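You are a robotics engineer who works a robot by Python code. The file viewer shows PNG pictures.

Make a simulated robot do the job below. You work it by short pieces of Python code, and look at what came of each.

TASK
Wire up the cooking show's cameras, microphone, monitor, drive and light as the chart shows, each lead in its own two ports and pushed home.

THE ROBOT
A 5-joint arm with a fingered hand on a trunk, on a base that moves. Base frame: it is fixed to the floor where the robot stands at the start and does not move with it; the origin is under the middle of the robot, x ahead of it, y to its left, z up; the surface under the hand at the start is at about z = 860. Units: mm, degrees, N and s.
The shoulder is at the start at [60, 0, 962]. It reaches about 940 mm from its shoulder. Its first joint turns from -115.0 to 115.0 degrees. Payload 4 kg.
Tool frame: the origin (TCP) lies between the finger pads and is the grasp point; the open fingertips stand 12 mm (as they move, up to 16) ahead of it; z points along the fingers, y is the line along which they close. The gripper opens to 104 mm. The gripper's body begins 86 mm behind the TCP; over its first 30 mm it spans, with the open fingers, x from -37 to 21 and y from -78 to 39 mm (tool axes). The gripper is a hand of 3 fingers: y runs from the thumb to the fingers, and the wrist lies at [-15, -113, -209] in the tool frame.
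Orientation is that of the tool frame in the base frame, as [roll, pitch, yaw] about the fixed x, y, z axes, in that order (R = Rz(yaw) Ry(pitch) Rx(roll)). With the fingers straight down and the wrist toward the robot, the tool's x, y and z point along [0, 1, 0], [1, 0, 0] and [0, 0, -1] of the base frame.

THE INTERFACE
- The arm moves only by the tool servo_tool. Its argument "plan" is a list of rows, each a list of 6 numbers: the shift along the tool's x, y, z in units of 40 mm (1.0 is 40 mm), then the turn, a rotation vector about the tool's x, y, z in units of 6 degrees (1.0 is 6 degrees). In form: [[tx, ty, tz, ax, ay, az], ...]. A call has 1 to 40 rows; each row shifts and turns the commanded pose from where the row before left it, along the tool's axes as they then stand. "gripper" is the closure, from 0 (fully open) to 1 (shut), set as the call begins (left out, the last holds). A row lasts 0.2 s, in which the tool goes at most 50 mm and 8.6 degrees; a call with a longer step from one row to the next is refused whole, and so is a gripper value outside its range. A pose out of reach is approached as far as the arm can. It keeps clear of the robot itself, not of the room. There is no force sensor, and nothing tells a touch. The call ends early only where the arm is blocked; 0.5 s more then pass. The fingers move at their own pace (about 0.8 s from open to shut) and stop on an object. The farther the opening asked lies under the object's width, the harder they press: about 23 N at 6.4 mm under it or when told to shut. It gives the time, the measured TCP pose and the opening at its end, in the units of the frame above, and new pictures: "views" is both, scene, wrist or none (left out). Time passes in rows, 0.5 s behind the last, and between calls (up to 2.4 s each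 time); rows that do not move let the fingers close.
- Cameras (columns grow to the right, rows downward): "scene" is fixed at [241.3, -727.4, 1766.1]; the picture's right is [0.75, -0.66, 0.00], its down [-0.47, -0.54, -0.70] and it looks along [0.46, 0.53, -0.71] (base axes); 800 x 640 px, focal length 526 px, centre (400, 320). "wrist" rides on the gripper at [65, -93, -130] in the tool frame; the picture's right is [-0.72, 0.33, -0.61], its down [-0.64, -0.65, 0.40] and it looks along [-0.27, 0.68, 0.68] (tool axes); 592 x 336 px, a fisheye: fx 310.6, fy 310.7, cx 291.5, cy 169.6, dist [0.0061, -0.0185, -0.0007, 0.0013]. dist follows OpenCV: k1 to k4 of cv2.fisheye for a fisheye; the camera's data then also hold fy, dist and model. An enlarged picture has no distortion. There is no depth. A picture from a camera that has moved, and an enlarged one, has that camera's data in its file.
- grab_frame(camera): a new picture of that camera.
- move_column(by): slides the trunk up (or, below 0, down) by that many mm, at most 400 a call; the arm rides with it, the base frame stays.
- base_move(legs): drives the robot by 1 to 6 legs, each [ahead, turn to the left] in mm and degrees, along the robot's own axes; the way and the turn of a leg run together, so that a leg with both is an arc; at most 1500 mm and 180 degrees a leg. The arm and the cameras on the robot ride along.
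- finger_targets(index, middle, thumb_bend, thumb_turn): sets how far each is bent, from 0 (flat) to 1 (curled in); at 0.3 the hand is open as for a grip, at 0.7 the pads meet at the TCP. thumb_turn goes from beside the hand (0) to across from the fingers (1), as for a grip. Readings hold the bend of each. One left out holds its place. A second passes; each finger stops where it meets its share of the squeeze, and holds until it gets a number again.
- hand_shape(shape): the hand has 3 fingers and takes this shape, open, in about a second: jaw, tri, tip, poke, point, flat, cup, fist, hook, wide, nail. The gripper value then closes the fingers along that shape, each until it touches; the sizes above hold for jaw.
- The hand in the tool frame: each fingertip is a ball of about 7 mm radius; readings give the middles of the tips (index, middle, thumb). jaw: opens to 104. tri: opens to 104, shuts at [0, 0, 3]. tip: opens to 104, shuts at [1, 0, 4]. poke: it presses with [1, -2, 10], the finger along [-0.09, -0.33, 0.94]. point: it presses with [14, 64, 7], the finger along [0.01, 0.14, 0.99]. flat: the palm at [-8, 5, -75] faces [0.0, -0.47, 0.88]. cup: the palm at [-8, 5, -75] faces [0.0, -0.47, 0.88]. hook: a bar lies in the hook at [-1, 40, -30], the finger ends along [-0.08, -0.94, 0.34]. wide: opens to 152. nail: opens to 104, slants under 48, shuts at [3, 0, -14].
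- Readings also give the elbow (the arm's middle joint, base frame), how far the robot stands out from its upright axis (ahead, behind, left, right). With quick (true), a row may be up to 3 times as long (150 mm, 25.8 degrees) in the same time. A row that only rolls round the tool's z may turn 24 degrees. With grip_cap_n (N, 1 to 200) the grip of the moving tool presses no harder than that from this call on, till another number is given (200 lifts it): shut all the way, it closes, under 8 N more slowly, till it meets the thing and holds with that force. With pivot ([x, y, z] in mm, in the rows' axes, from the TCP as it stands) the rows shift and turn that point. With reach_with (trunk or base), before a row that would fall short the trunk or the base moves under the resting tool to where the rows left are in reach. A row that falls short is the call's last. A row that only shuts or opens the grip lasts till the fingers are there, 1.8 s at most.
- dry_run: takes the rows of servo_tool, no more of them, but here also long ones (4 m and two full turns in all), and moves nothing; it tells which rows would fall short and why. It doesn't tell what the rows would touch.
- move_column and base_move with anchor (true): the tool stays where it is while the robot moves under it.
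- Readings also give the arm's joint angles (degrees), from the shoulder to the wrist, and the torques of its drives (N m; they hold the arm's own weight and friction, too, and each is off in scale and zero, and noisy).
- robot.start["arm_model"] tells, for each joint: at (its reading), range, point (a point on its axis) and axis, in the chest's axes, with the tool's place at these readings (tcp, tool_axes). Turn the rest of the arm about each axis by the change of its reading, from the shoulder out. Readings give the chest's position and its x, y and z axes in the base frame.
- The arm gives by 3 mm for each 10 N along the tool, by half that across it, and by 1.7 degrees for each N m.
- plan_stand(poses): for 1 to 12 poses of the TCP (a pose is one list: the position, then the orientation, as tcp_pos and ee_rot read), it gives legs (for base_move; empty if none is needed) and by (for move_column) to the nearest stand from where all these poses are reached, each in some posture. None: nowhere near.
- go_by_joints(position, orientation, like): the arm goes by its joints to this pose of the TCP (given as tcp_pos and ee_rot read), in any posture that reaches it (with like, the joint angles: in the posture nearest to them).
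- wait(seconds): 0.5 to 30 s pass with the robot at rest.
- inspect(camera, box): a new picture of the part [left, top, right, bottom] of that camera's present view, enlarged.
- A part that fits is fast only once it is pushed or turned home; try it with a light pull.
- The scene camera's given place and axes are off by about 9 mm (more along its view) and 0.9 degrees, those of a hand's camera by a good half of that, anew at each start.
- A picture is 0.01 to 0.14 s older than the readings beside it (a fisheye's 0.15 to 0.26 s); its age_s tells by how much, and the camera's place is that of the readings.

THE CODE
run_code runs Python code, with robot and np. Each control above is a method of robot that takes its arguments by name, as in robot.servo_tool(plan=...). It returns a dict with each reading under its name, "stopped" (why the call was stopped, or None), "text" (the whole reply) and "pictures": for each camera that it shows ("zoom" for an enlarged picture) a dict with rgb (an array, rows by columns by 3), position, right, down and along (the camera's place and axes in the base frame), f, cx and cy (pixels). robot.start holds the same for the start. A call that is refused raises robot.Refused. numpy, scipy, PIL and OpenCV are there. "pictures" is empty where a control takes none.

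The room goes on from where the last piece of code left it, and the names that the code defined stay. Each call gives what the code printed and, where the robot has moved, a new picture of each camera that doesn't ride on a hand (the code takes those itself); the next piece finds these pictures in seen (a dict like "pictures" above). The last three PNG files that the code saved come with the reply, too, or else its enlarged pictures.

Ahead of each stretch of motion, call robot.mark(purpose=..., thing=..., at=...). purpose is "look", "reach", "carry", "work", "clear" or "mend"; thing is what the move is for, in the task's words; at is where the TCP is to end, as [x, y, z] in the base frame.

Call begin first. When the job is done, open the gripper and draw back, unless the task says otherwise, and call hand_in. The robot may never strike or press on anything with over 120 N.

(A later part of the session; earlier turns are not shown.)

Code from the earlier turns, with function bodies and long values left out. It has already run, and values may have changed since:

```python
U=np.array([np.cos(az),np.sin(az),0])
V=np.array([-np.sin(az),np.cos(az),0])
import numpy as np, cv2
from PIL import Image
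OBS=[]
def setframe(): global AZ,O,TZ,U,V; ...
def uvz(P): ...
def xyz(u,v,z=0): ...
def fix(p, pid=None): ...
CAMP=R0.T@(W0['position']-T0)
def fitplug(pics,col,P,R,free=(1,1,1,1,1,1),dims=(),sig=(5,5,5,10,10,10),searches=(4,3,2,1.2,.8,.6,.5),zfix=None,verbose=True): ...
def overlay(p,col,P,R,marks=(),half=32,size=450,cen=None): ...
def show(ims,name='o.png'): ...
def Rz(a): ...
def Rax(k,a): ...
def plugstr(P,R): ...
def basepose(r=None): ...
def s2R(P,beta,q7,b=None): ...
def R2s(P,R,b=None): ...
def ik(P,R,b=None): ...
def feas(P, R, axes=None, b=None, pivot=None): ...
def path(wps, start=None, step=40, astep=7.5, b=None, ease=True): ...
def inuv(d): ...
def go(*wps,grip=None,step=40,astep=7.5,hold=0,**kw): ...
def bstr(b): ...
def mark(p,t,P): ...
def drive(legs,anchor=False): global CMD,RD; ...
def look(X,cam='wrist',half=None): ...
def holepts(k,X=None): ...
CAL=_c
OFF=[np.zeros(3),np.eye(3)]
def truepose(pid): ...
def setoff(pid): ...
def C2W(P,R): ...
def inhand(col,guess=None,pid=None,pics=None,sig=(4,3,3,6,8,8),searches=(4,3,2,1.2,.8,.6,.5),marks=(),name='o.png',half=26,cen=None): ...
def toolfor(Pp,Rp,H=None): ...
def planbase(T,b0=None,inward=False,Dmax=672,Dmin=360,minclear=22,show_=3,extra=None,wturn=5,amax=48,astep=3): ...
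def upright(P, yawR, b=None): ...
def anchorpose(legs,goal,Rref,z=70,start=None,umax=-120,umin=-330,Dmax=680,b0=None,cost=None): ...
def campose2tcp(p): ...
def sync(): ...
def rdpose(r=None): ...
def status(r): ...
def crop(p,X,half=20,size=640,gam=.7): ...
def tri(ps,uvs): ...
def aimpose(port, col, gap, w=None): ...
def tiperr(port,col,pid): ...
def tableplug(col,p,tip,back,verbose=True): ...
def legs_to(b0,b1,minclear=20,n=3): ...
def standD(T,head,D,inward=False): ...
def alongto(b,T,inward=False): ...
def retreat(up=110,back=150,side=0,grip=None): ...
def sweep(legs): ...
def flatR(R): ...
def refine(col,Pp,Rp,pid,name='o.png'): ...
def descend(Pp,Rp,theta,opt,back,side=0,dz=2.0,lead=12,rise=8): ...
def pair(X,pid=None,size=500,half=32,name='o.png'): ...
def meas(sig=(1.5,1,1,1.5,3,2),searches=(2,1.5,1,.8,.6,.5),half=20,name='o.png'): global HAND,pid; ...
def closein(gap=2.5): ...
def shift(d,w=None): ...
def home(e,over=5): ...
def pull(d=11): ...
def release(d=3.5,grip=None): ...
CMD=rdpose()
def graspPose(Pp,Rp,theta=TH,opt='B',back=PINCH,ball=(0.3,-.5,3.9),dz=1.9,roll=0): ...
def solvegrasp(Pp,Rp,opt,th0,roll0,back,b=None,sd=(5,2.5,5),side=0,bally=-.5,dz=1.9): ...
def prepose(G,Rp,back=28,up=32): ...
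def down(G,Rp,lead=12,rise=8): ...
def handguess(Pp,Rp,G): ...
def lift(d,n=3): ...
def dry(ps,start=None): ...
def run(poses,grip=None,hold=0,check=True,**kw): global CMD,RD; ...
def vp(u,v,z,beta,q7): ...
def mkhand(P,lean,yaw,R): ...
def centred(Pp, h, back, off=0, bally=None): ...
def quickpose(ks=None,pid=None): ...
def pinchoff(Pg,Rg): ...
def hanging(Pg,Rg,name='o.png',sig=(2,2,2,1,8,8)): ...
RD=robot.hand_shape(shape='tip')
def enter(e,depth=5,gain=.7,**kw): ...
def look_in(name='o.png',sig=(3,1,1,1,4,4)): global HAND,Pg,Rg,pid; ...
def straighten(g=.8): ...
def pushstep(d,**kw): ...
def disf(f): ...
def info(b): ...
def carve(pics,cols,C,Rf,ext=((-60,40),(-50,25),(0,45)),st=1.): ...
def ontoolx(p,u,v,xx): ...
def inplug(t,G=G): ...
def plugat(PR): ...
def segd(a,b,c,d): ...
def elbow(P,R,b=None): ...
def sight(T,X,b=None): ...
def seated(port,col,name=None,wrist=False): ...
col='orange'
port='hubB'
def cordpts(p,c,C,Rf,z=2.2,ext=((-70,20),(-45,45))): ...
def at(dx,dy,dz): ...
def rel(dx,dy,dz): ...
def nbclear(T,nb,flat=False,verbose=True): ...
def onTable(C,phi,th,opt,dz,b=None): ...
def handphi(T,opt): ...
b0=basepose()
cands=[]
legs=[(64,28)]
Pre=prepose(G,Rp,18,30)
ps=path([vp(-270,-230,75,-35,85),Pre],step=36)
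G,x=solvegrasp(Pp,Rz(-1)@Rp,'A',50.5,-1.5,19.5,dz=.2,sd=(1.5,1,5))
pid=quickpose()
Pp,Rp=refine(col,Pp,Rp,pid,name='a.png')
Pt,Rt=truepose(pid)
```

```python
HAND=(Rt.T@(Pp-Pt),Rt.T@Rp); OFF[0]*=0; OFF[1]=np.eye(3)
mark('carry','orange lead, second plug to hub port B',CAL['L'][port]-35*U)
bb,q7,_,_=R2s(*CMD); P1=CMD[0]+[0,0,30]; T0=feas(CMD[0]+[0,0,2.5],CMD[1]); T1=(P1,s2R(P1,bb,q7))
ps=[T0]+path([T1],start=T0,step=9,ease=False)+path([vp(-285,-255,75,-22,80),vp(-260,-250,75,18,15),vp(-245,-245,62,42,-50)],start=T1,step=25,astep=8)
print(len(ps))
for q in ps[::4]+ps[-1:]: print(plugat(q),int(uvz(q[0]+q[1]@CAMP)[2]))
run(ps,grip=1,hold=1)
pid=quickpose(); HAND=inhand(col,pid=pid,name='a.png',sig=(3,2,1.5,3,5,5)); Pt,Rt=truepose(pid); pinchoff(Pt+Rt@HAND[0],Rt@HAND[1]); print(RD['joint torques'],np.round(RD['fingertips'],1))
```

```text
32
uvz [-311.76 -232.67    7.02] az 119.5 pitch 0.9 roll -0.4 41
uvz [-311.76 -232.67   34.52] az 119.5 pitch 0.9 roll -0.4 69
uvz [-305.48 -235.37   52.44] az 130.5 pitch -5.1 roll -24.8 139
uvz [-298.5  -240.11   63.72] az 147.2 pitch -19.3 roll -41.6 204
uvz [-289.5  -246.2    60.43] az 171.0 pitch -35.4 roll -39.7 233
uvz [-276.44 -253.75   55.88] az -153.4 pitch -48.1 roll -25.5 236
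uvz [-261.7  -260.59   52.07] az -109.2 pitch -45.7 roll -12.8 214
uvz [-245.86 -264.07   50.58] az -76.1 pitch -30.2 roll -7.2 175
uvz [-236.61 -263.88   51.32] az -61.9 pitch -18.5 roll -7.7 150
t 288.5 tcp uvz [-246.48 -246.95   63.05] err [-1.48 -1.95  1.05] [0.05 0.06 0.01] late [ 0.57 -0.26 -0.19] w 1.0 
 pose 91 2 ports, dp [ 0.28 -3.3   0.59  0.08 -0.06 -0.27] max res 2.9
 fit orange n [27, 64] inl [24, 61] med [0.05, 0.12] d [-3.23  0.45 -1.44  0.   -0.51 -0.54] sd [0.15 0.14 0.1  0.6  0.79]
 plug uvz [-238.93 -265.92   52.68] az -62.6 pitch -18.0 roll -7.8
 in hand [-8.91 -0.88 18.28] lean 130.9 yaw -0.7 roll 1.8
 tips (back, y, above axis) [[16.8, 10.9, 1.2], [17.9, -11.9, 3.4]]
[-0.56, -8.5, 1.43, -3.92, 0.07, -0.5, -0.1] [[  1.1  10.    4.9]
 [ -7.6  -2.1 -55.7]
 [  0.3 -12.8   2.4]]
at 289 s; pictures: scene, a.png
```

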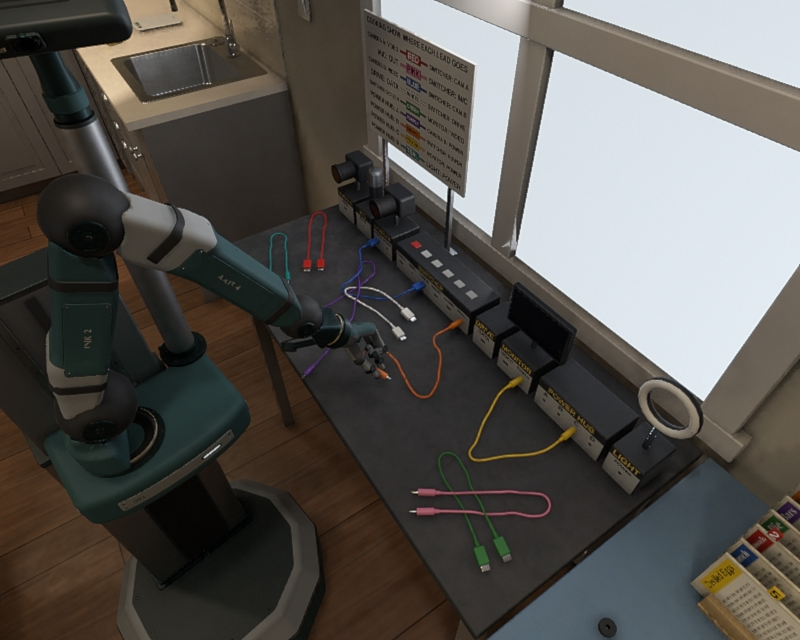

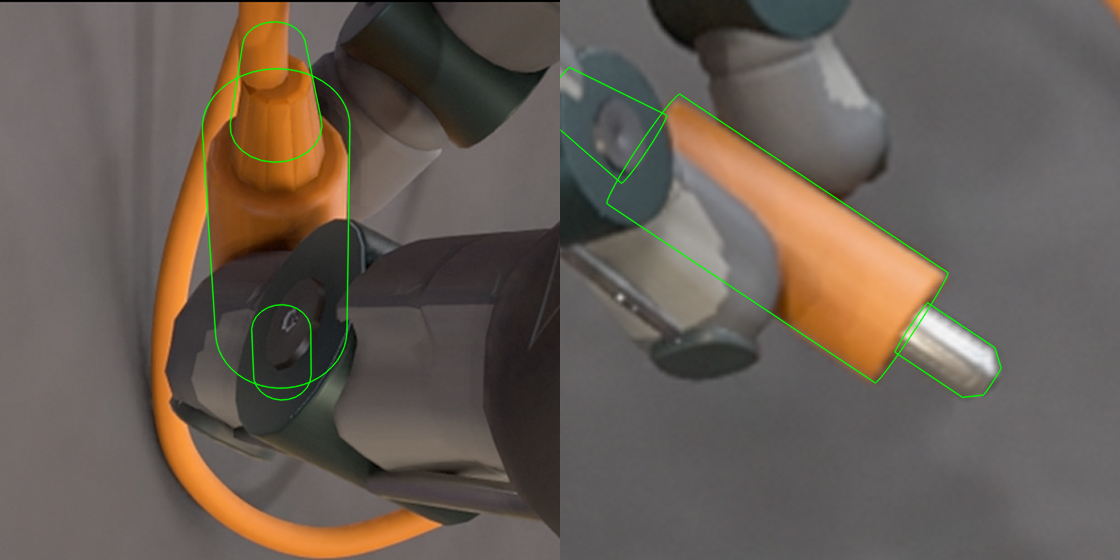

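```python
OBS[:]=[o for o in OBS if o[1]!=91]
HAND=(HAND[0]+2*HAND[1][:,0],HAND[1])
drive([(270,-4)]); OFF[0]*=0;OFF[1]=np.eye(3)
T=toolfor(CAL['L'][port]-(14+9)*U+[0,0,1],Rz(AZ)); T_=feas(*T,axes=[U,.03*V,[0,0,.03]],pivot=HAND[0]); print(ik(*T_),plugat(T_))
ps=path([vp(-130,-520,68,38,-112),(T_[0]-14*U+[0,0,10],T_[1]),T_],step=24,astep=7)
for q in ps[::3]: print(plugat(q))
run(ps,hold=2)
e=meas(sig=(2,1.5,1.5,2,5,5),searches=(3,2,1.5,1,.8,.6,.5),half=28,name='a.png'); Pt,Rt=truepose(pid); pinchoff(Pt+Rt@HAND[0],Rt@HAND[1])
```

```text
t 290.8 planned u -688 v -373 head -84.9 z 1075 | got u -689 v -368 head -84.9 z 1075 | clear 146 tcp [-225.18 -541.79   61.27] 
{'ok': True, 'q': array([ -80.7 ,   37.32,  102.18,    3.79, -130.59]), 'D': 494, 'beta': np.float64(36.7), 'eps': np.float64(0.0)} uvz [ -23.03 -517.02   32.3 ] az -0.0 pitch 0.0 roll -54.3
uvz [-213.35 -558.73   50.58] az -64.2 pitch -16.4 roll -9.4
uvz [-180.64 -551.52   55.67] az -49.9 pitch -8.4 roll -18.9
uvz [-147.59 -542.33   60.34] az -34.6 pitch -2.5 roll -29.7
uvz [-111.51 -531.35   62.33] az -18.4 pitch 0.5 roll -41.3
uvz [ -49.61 -519.28   46.26] az -2.8 pitch 0.3 roll -52.4
t 294.5 tcp uvz [ -43.44 -513.78   33.44] err [ 1.24 -1.32 -1.53] [0.09 0.29 0.08] late [-0.38 -1.32 -2.29] w 2.4 
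 pose 92 4 ports, dp [ 0.74  0.63  1.17 -0.05 -0.01 -0.01] max res 0.1
 fit orange n [42, 48] inl [42, 41] med [0.05, 0.09] d [ 2.05  0.34 -0.25  0.    0.17  2.91] sd [0.37 0.46 0.17 0.4  0.92]
 plug uvz [ -19.13 -517.17   30.74] az 1.6 pitch -2.7 roll -54.1
 in hand [-11.31   0.16  21.55] lean 130.7 yaw 2.2 roll 1.8
 torques [-0.42, -14.75, 1.37, -4.13, 0.06, -0.42, -0.15]
 TIP-PORT [-10.12   0.1   -0.98]
 tips (back, y, above axis) [[20.3, 9.8, 1.4], [21.3, -11.0, 3.8]]
at 295 s; pictures: scene, a.png
```

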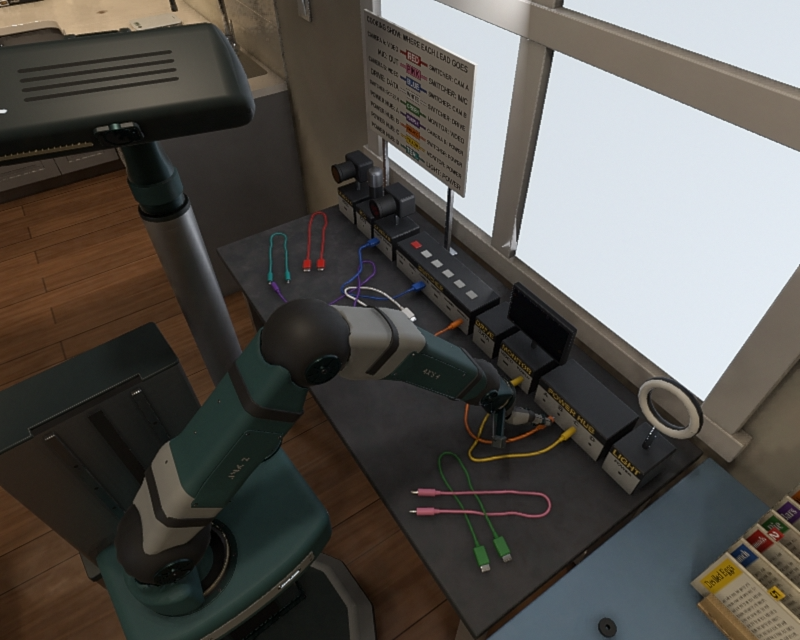

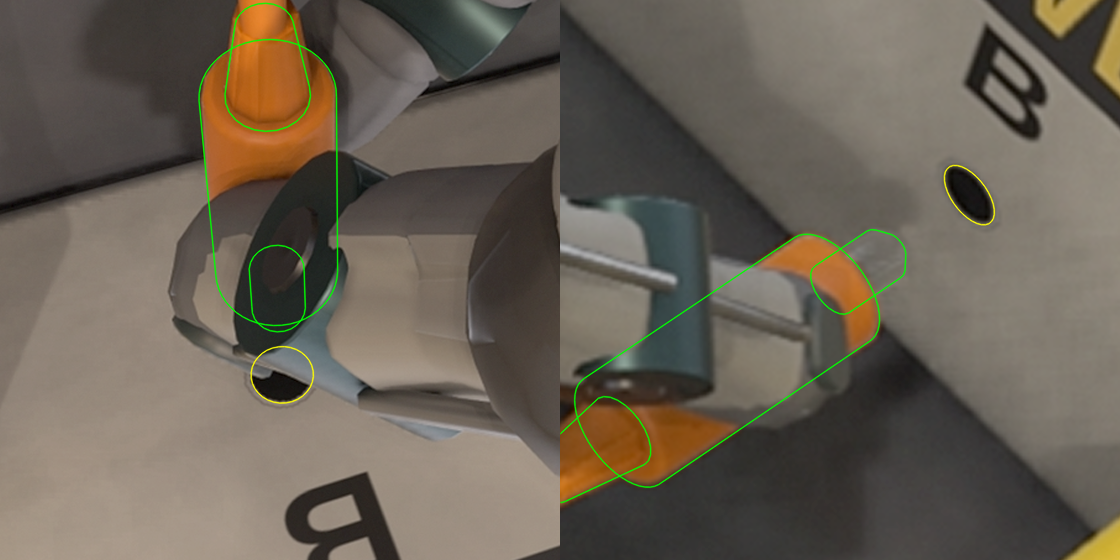

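```python
e=closein(2.5); Pt,Rt=truepose(pid); pinchoff(Pt+Rt@HAND[0],Rt@HAND[1])
if np.abs(e[1:]).max()<1.6 and e[0]<-1:
    enter(e,7.5); e=look_in(); print(e)
```

```text
off [ 1.88 -0.59 -0.37] [0.07 0.27 0.08]
 aim uvz [ -11.53 -517.02   31.3 ] az -0.0 pitch -0.0 roll -53.0 494
t 295.6 tcp uvz [ -35.64 -513.86   34.5 ] err [ 1.47 -2.16 -0.  ] [ 0.06  0.03 -0.01] late [ 0.15 -1.48  0.06] w 2.4 
 pose 93 5 ports, dp [-0.38  0.59  0.45 -0.04  0.   -0.05] max res 0.6
 fit orange n [42, 44] inl [42, 39] med [0.07, 0.06] d [ 0.27  0.64 -0.24  0.    0.45  1.58] sd [0.38 0.44 0.16 0.37 0.93]
 plug uvz [ -12.13 -517.77   31.17] az 0.4 pitch -1.3 roll -53.0
 in hand [-11.16   1.22  21.97] lean 130.2 yaw 3.8 roll 1.8
 torques [-0.37, -14.59, 1.35, -4.0, 0.07, -0.45, -0.16]
 TIP-PORT [-3.11 -0.68 -0.33]
 tips (back, y, above axis) [[20.3, 8.8, 1.6], [21.9, -12.0, 4.0]]
off [ 1.   -1.64  0.45] [ 0.02  0.02 -0.06]
 aim uvz [ -10.23 -517.02   31.3 ] az 0.0 pitch 0.0 roll -52.7 493
 aim uvz [  -1.53 -517.02   31.3 ] az 0.0 pitch 0.0 roll -52.6 501
t 297.3 tcp uvz [ -29.66 -512.22   33.81] err [-3.1  -1.23 -0.22] [ 0.16  0.13 -0.  ] late [-1.85 -0.53 -0.73] w 0.5 
 pose 94 5 ports, dp [ 1.83 -0.12  0.28 -0.14  0.02 -0.04] max res 1.0
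 fit orange n [44, 48] inl [44, 41] med [0.09, 0.16] d [-1.87 -0.49 -0.42  0.   -1.38 -0.05] sd [0.23 0.17 0.08 0.28 0.46]
uvz [  -5.7  -517.01   31.13] az 1.1 pitch 0.8 roll -52.6 tip [ 3.33  0.17 -0.05]
 tips (back, y, above axis) [[18.4, 9.4, 2.1], [20.1, -10.0, 3.6]]
 torques [-0.24, -15.89, 1.28, -5.97, 0.06, -1.23, -0.29]
[ 3.33  0.17 -0.05]
at 297 s; pictures: scene, a.png, o.png
```

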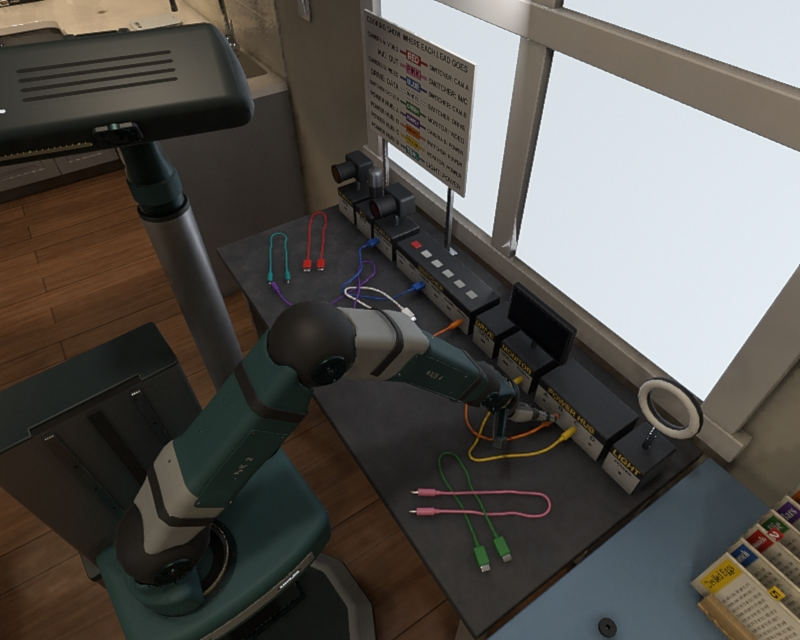

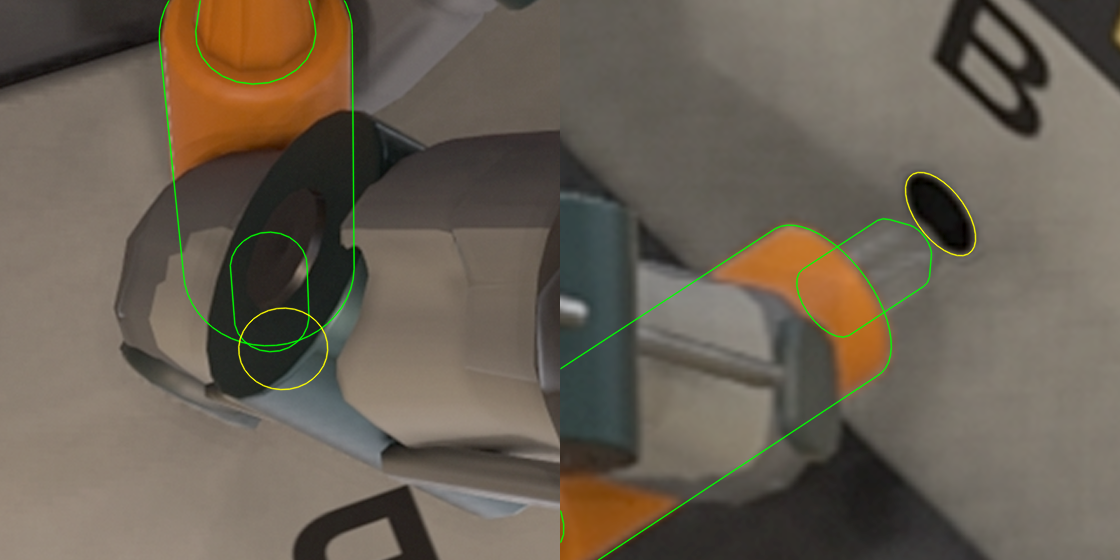

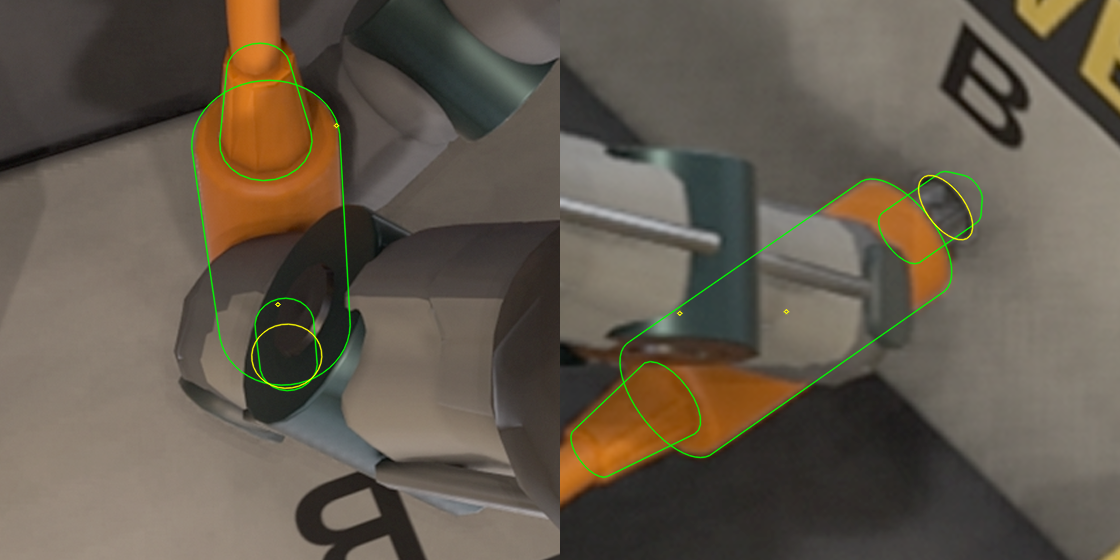

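```python
def push2(d,up,**kw):
    s=straighten(); T1=shift(s+min(1,d)*U); T2=shift(s+d*U+[0,0,up]); run([T1]+path([T2],start=T1,step=2.6,ease=False),check=False,**kw)
push2(12,2.0,hold=1,grip=1,grip_cap_n=14); e=look_in(); print(e)
```

```text
t 298.8 tcp uvz [ -18.02 -509.27   37.59] err [-3.47  1.33  1.28] [0.04 0.09 0.09] late [-0.73 -0.28  0.05] w 0.5 
 pose 95 4 ports, dp [ 0.17 -0.52 -0.44 -0.03  0.01 -0.01] max res 0.2
 fit orange n [3, 11] inl [1, 2] med [0.32, 0.47] d [-2.78  0.3  -1.58  0.    6.54  1.67] sd [0.54 0.72 0.35 1.3  2.41]
uvz [  -2.84 -516.89   31.58] az -3.0 pitch -4.5 roll -52.5 tip [ 6.15 -0.34 -0.42]
 tips (back, y, above axis) [[12.8, 3.3, 3.9], [13.9, -5.4, 8.4]]
 torques [4.79, -15.46, 1.29, -5.97, 0.06, -1.05, -0.19]
[ 6.15 -0.34 -0.42]
at 299 s; pictures: scene, o.png
```

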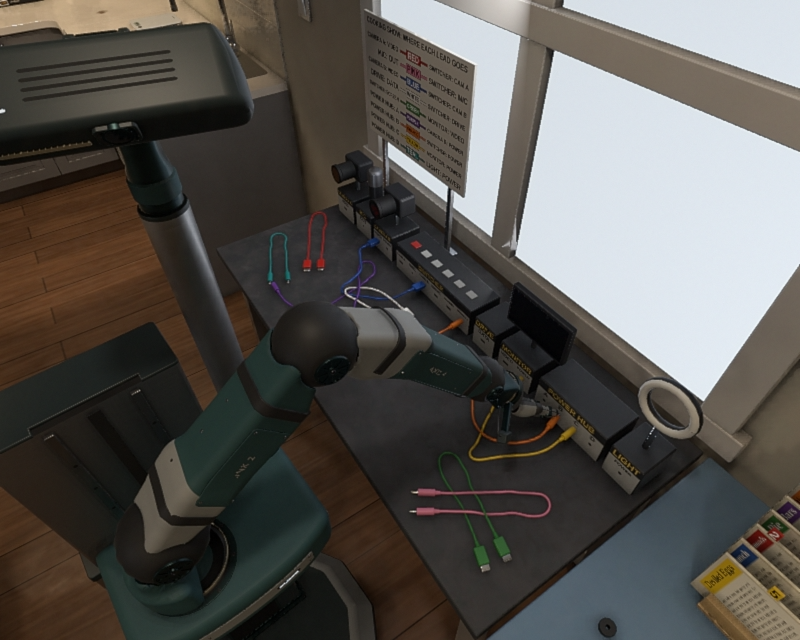

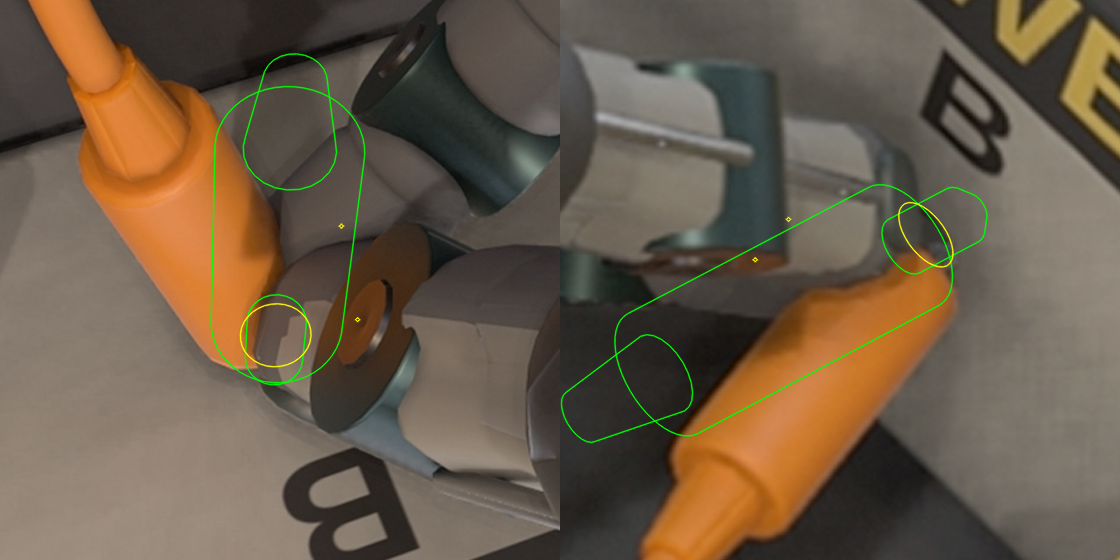

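```python
X=CAL['L'][port]; best=None
q=[fix(p,pid) for p in [look(X-18*U,half=60),look(X-18*U,'scene')]]
for az,pt in ((15,10),(20,15),(25,8),(12,18)):
    R0=Rz(AZ+az)@Rax([0,1,0],-pt); Pq,Rq=fitplug(q,col,X-5*R0[:,0],R0,sig=(3,3,3,1,10,10),searches=(5,4,3,2,1.5,1,.8,.6,.5)); print(plugstr(Pq,Rq),'tip',inuv(Pq+9*Rq[:,0]-X))
Pg,Rg=Pq,Rq; pinchoff(Pg,Rg)
show([overlay(p,col,Pg,Rg,marks=[holepts(port)],size=560,half=28) for p in q],'a.png')
```

```text
fit orange n [72, 75] inl [59, 50] med [0.07, 0.18] d [-0.12 -0.14  2.8   0.    9.53 -0.79] sd [0.18 0.04 0.17 0.41 0.2 ]
uvz [  -5.06 -518.72   30.68] az 14.2 pitch 0.5 roll 0.1 tip [ 3.7   0.51 -0.54]
 fit orange n [72, 75] inl [59, 50] med [0.07, 0.19] d [ 0.28  1.63  4.51  0.   14.44 -5.84] sd [0.17 0.05 0.18 0.42 0.21]
uvz [  -5.04 -518.72   30.68] az 14.2 pitch 0.5 roll 0.8 tip [ 3.71  0.51 -0.54]
 fit orange n [72, 75] inl [59, 50] med [0.08, 0.18] d [  0.08   3.39   2.05   0.     7.42 -10.8 ] sd [0.18 0.06 0.16 0.42 0.21]
uvz [  -5.06 -518.72   30.68] az 14.2 pitch 0.5 roll 0.8 tip [ 3.7   0.51 -0.54]
 fit orange n [72, 75] inl [59, 50] med [0.07, 0.19] d [ 0.51 -1.2   5.54  0.   17.5   2.24] sd [0.16 0.03 0.19 0.41 0.21]
uvz [  -5.04 -518.72   30.67] az 14.2 pitch 0.5 roll -0.4 tip [ 3.71  0.51 -0.54]
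 tips (back, y, above axis) [[7.9, 3.9, 9.1], [8.7, -4.8, 13.4]]
at 299 s; pictures: a.png
```

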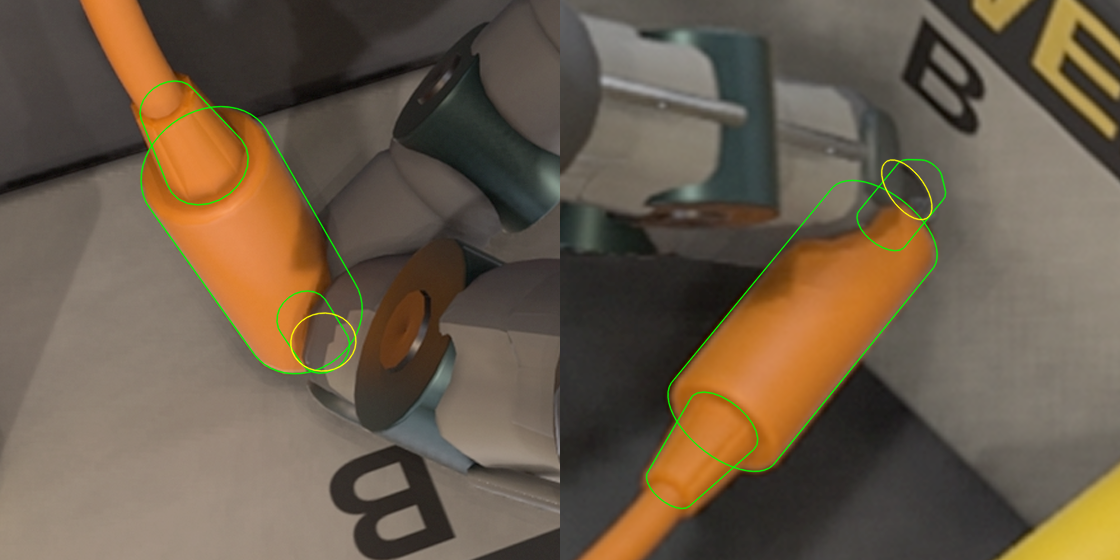

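```python
mark('mend','orange lead, plug slipped in hub port B: grip it anew',X-25*U)
run([CMD],grip=.77,hold=1)
pid=quickpose(); Pg,Rg=hanging(Pg,Rz(-5)@Rg,name='a.png',sig=(2,2,2,1,8,8)); print(RD['joint torques']); setoff(pid)
```

```text
t 300.0 tcp uvz [ -14.87 -512.14   36.63] err [-0.32 -1.54  0.32] [ 0.07  0.04 -0.04] late [-0.32  0.29 -2.31] w 27.7 
 pose 96 4 ports, dp [ 0.23 -0.05  0.95 -0.07  0.01  0.04] max res 0.2
 fit orange n [87, 71] inl [78, 64] med [0.12, 0.19] d [-1.    0.8   0.07  0.   -0.45 -0.59] sd [0.28 0.03 0.19 0.42 0.16]
uvz [  -6.13 -518.24   30.85] az 8.6 pitch 0.9 roll -0.4 tip [ 2.8   0.13 -0.29]
 tips (back, y, above axis) [[0.8, 17.7, 7.3], [8.0, -22.2, 7.7]]
[-0.28, -14.45, 1.41, -4.6, 0.07, -0.43, -0.15]
off [-0.08 -1.56  1.26] [ 0.    0.04 -0.01]
at 300 s; pictures: scene, a.png
```

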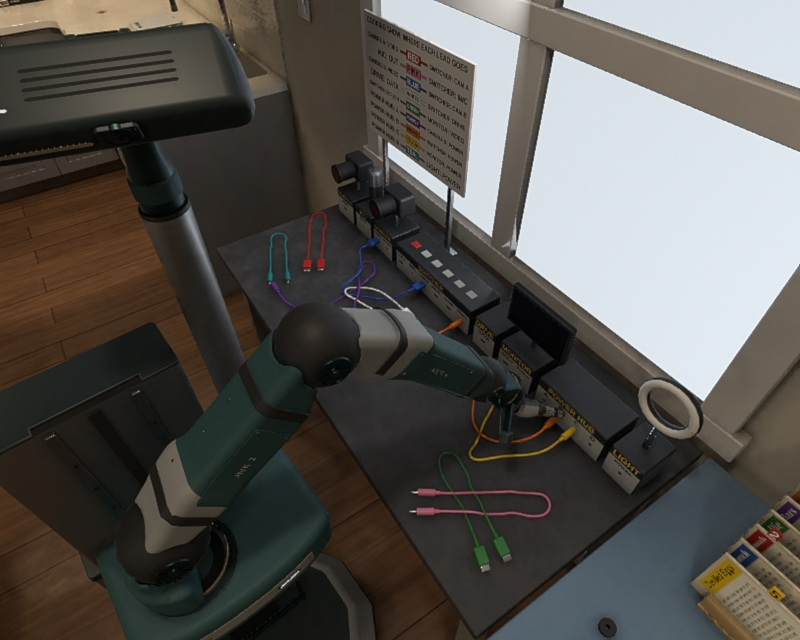

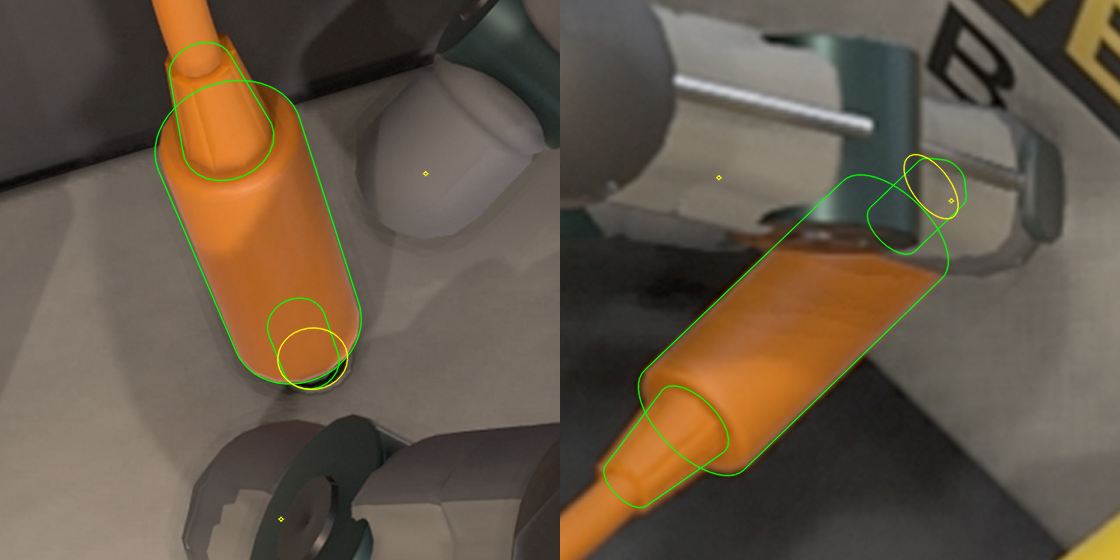

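```python
Tc=centred(Pg,Rg[:,0],20.5,off=-.2,bally=-.8); go(Tc,step=5,hold=2)
pid=quickpose(); Pg,Rg=hanging(Pg,Rg,name='a.png',sig=(2,1,1,1,4,4)); setoff(pid)
```

```text
t 301.5 tcp uvz [ -29.6  -518.3    30.28] err [-0.58 -1.14  0.21] [ 0.13  0.28 -0.06] late [-1.71 -0.43 -0.15] w 27.6 
 pose 97 4 ports, dp [ 1.11 -1.07  0.39 -0.09  0.01  0.01] max res 0.3
 fit orange n [67, 34] inl [60, 28] med [0.09, 0.15] d [ 0.1   0.02  0.02  0.   -0.36 -0.12] sd [0.23 0.04 0.18 0.44 0.2 ]
uvz [  -6.04 -518.24   30.97] az 8.5 pitch 1.3 roll -0.3 tip [ 2.89  0.12 -0.12]
 tips (back, y, above axis) [[15.8, 17.8, -0.7], [22.6, -22.1, -0.3]]
off [ 0.68 -2.04  0.6 ] [ 0.08  0.27 -0.05]
at 302 s; pictures: scene, a.png
```

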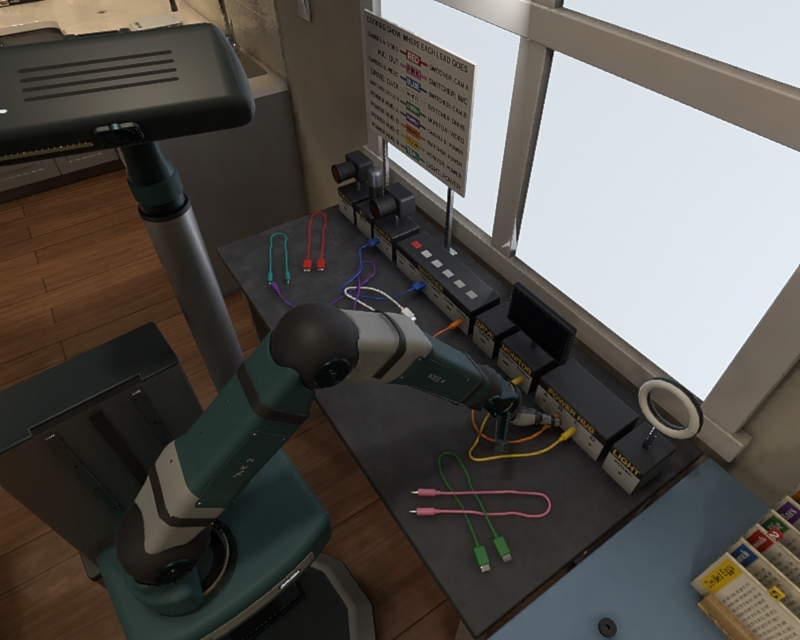

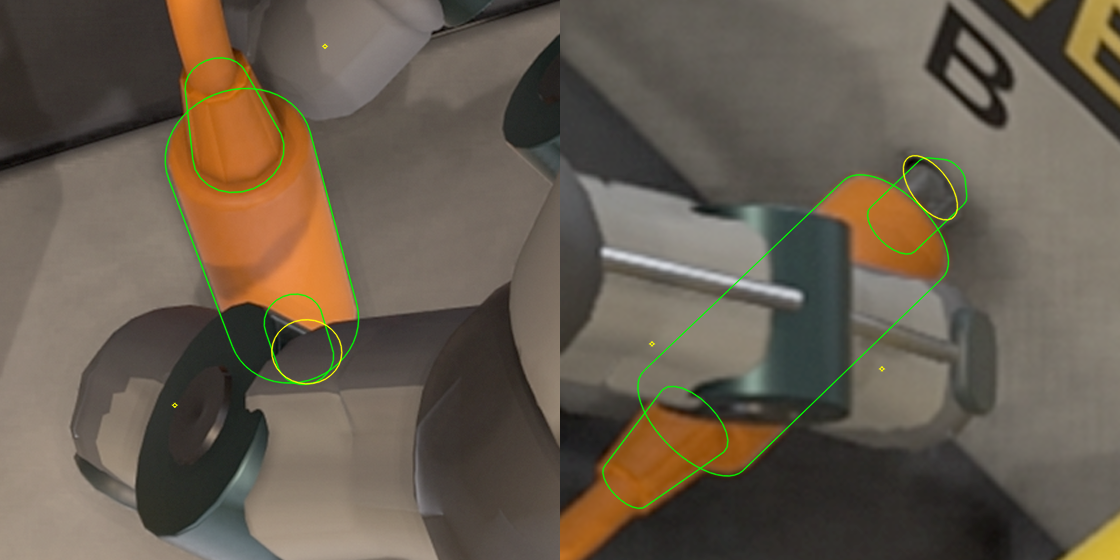

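```python
run([shift(1.3*CMD[1][:,1])],grip=1,hold=3,grip_cap_n=16)
Pt,Rt=truepose(pid); Pt=Pt+1.3*Rt[:,1]; HAND=(Rt.T@(Pg-Pt),Rt.T@Rg)
mark('work','orange lead, push plug home in hubB',X-20*U)
s=straighten(); T1=shift(s*.5+.7*U); T2=shift(s+1.5*U); T3=shift(s+6*U+[0,0,.8])
run([T1,T2]+path([T3],start=T2,step=2.3,ease=False),check=False,hold=1); e=look_in(sig=(3,1,1,1,6,6)); print(e)
```

```text
t 302.9 tcp uvz [ -29.28 -519.49   29.21] err [-0.35 -3.13  0.14] [ 0.01  0.38 -0.05] late [-0.41 -0.76 -1.33] w 9.3 
t 304.4 tcp uvz [ -26.68 -514.63   29.87] err [-3.74 -1.37 -0.47] [0.04 0.48 0.08] late [-1.04 -0.64 -0.57] w 9.2 
 pose 98 4 ports, dp [ 0.66 -0.77  0.73 -0.07  0.01 -0.06] max res 0.2
 fit orange n [38, 38] inl [28, 26] med [0.2, 0.17] d [-1.52  0.09 -2.06  0.   -1.23 -9.53] sd [0.25 0.07 0.21 0.56 0.31]
uvz [  -5.32 -516.57   31.17] az -1.0 pitch 2.5 roll 0.3 tip [3.7  0.3  0.26]
 tips (back, y, above axis) [[18.6, 10.2, -2.2], [20.4, -9.5, -1.8]]
 torques [-1.49, -15.86, 1.16, -6.55, 0.04, -1.32, -0.32]
[3.7  0.3  0.26]
at 304 s; pictures: scene, o.png
```

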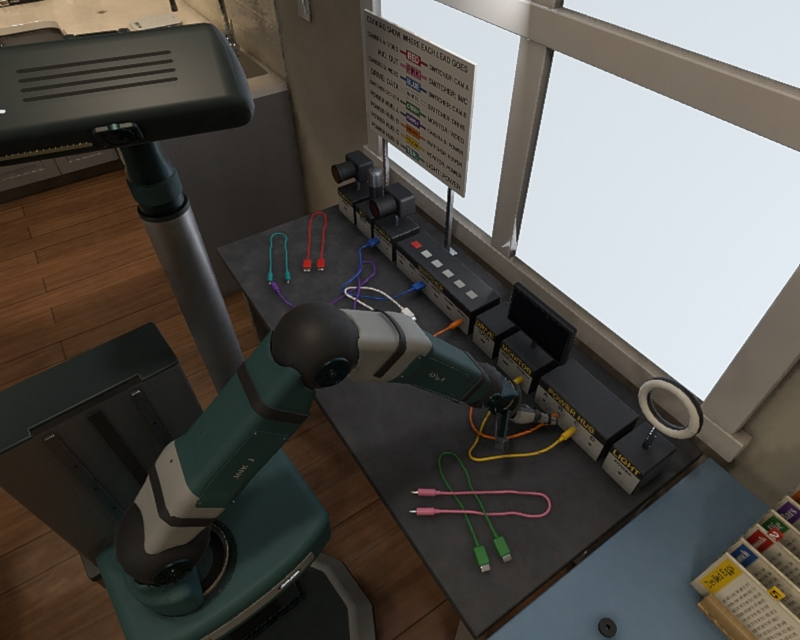

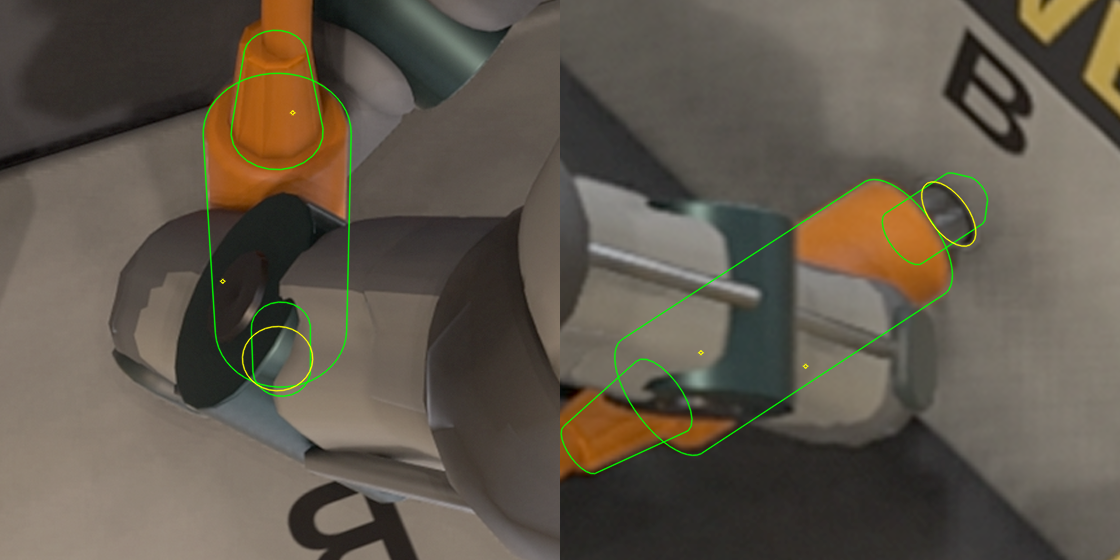

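```python
push2(11,1.6,hold=1,grip=1); e=look_in(); print(e)
```

```text
t 305.9 tcp uvz [ -19.32 -516.45   29.9 ] err [-7.39 -2.82 -2.93] [ 0.23  0.39 -0.2 ] late [-1.12 -2.05 -2.44] w 10.2 
 pose 99 4 ports, dp [ 0.69  0.73  1.42 -0.1   0.01  0.02] max res 0.3
 fit orange n [42, 35] inl [39, 27] med [0.13, 0.11] d [ 0.06 -0.11  0.03  0.    2.69  0.73] sd [0.23 0.08 0.19 0.52 0.32]
uvz [   0.04 -516.89   31.25] az -0.4 pitch -0.1 roll 0.5 tip [ 9.07  0.07 -0.07]
 tips (back, y, above axis) [[16.4, 10.1, -1.4], [19.2, -11.0, -2.1]]
 torques [-2.97, -18.14, 1.31, -9.89, 0.08, -2.73, -0.55]
[ 9.07  0.07 -0.07]
at 306 s; pictures: scene, o.png
```

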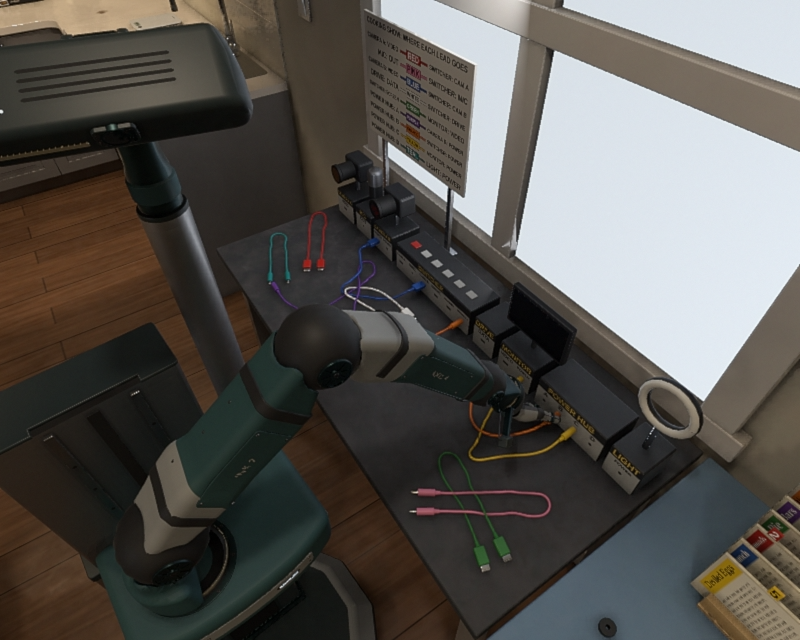

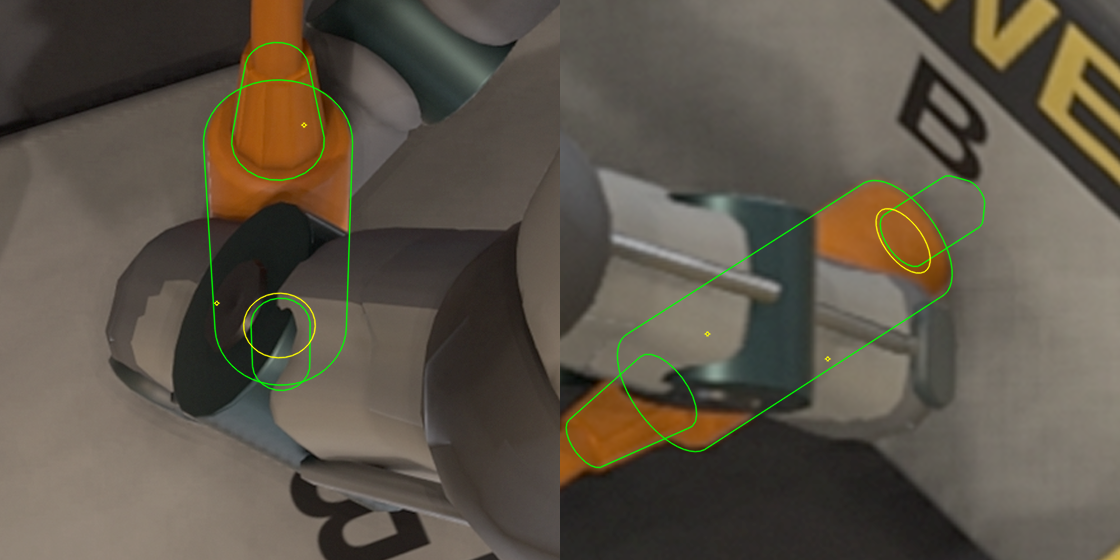

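```python
mark('work','orange lead, light pull on plug in hubB',X-22*U)
go(shift(-12*U-[0,0,3.4]),step=3.5,hold=1); e=look_in(); print(e)
if e[0]>8.5:
    release(2.5,.78); retreat(up=100,back=110,side=20)
    pid=quickpose(); show(seated('hubB','orange')+seated('sw_power','orange'),'a.png')
```

```text
t 307.1 tcp uvz [ -23.21 -515.29   28.98] err [ 0.73 -1.67 -0.44] [ 0.16  0.04 -0.18] late [-1.95  0.27 -1.85] w 9.1 
 pose 100 4 ports, dp [ 2.06 -0.85  2.21 -0.14  0.01 -0.  ] max res 0.3
 fit orange n [42, 39] inl [42, 32] med [0.14, 0.13] d [ 2.17  0.82  0.41  0.    1.52 -1.48] sd [0.24 0.08 0.18 0.48 0.29]
uvz [  -0.09 -516.67   31.27] az -1.9 pitch -1.3 roll 0.4 tip [ 8.93  0.05 -0.23]
 tips (back, y, above axis) [[18.5, 9.7, -2.4], [18.7, -11.8, -1.6]]
 torques [-2.12, -13.97, 1.2, -2.91, 0.06, -0.03, -0.09]
[ 8.93  0.05 -0.23]
t 308.0 tcp uvz [ -22.43 -516.28   30.81] err [-1.   -2.66  1.38] [-0.06  0.19 -0.07] late [-1.5  -0.57 -0.03] w 22.2 
t 309.7 tcp uvz [-132.19 -493.63  129.18] err [-0.75 -0.01 -0.25] [-0.05  0.14  0.06] late [-0.52  1.78 -1.16] w 25.3 
 pose 101 9 ports, dp [ 2.06 -2.18  2.32 -0.27 -0.11  0.17] max res 0.3
hubB orange uvz [   0.2  -516.84   31.19] az 0.8 pitch -1.3 roll 0.0
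sw_power orange uvz [  -0.41 -211.54   31.27] az 0.6 pitch 0.3 roll -0.0
at 310 s; pictures: scene, o.png, a.png
```

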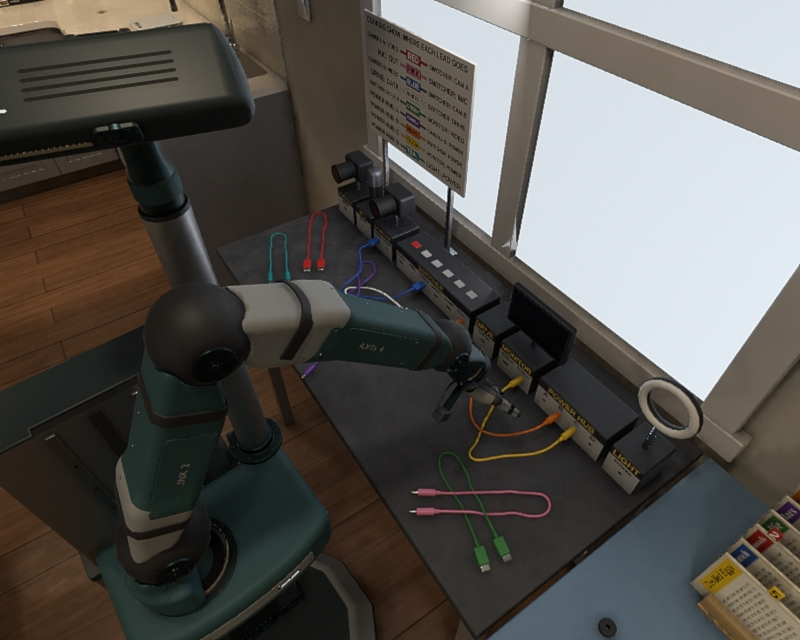

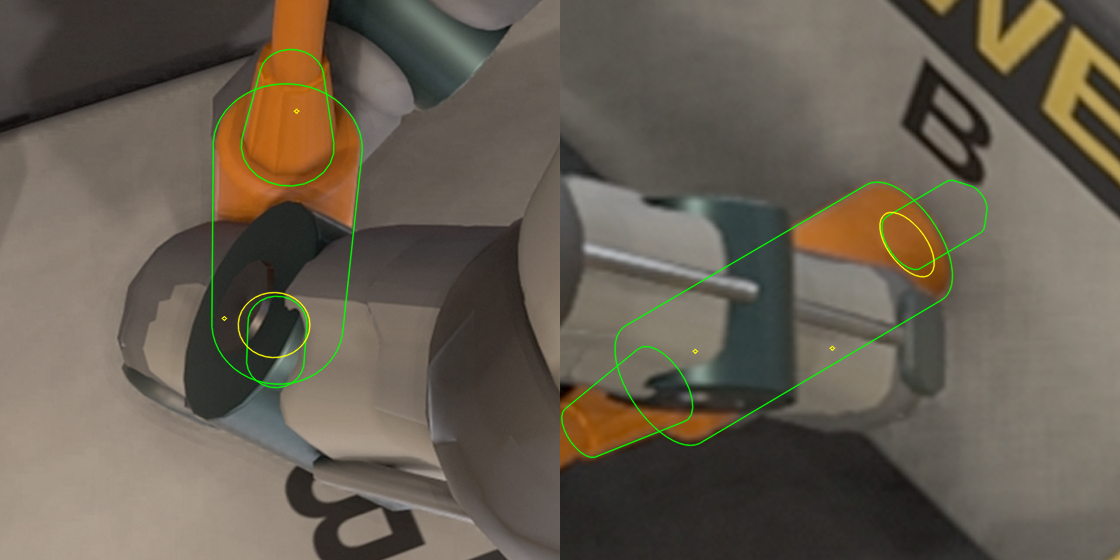

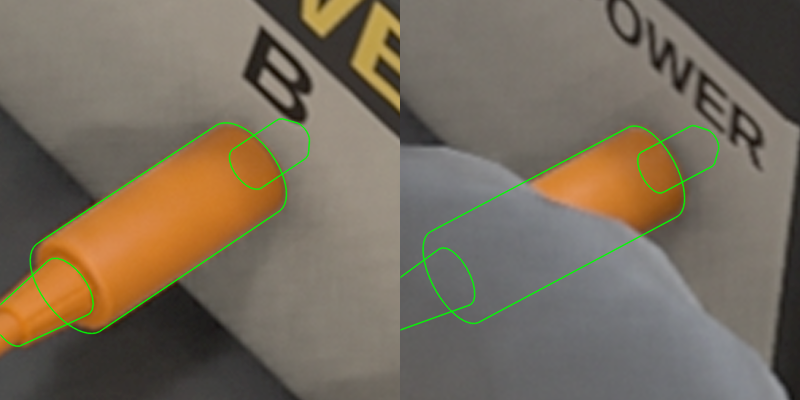

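```python
col='purple'; port='camB_power'; OFF[0]*=0;OFF[1]=np.eye(3)
pz=look(xyz(-345,-122,6),'scene',half=30); Image.fromarray(pz['rgb']).save('a.png')
```

```text
at 310 s; pictures: a.png
```

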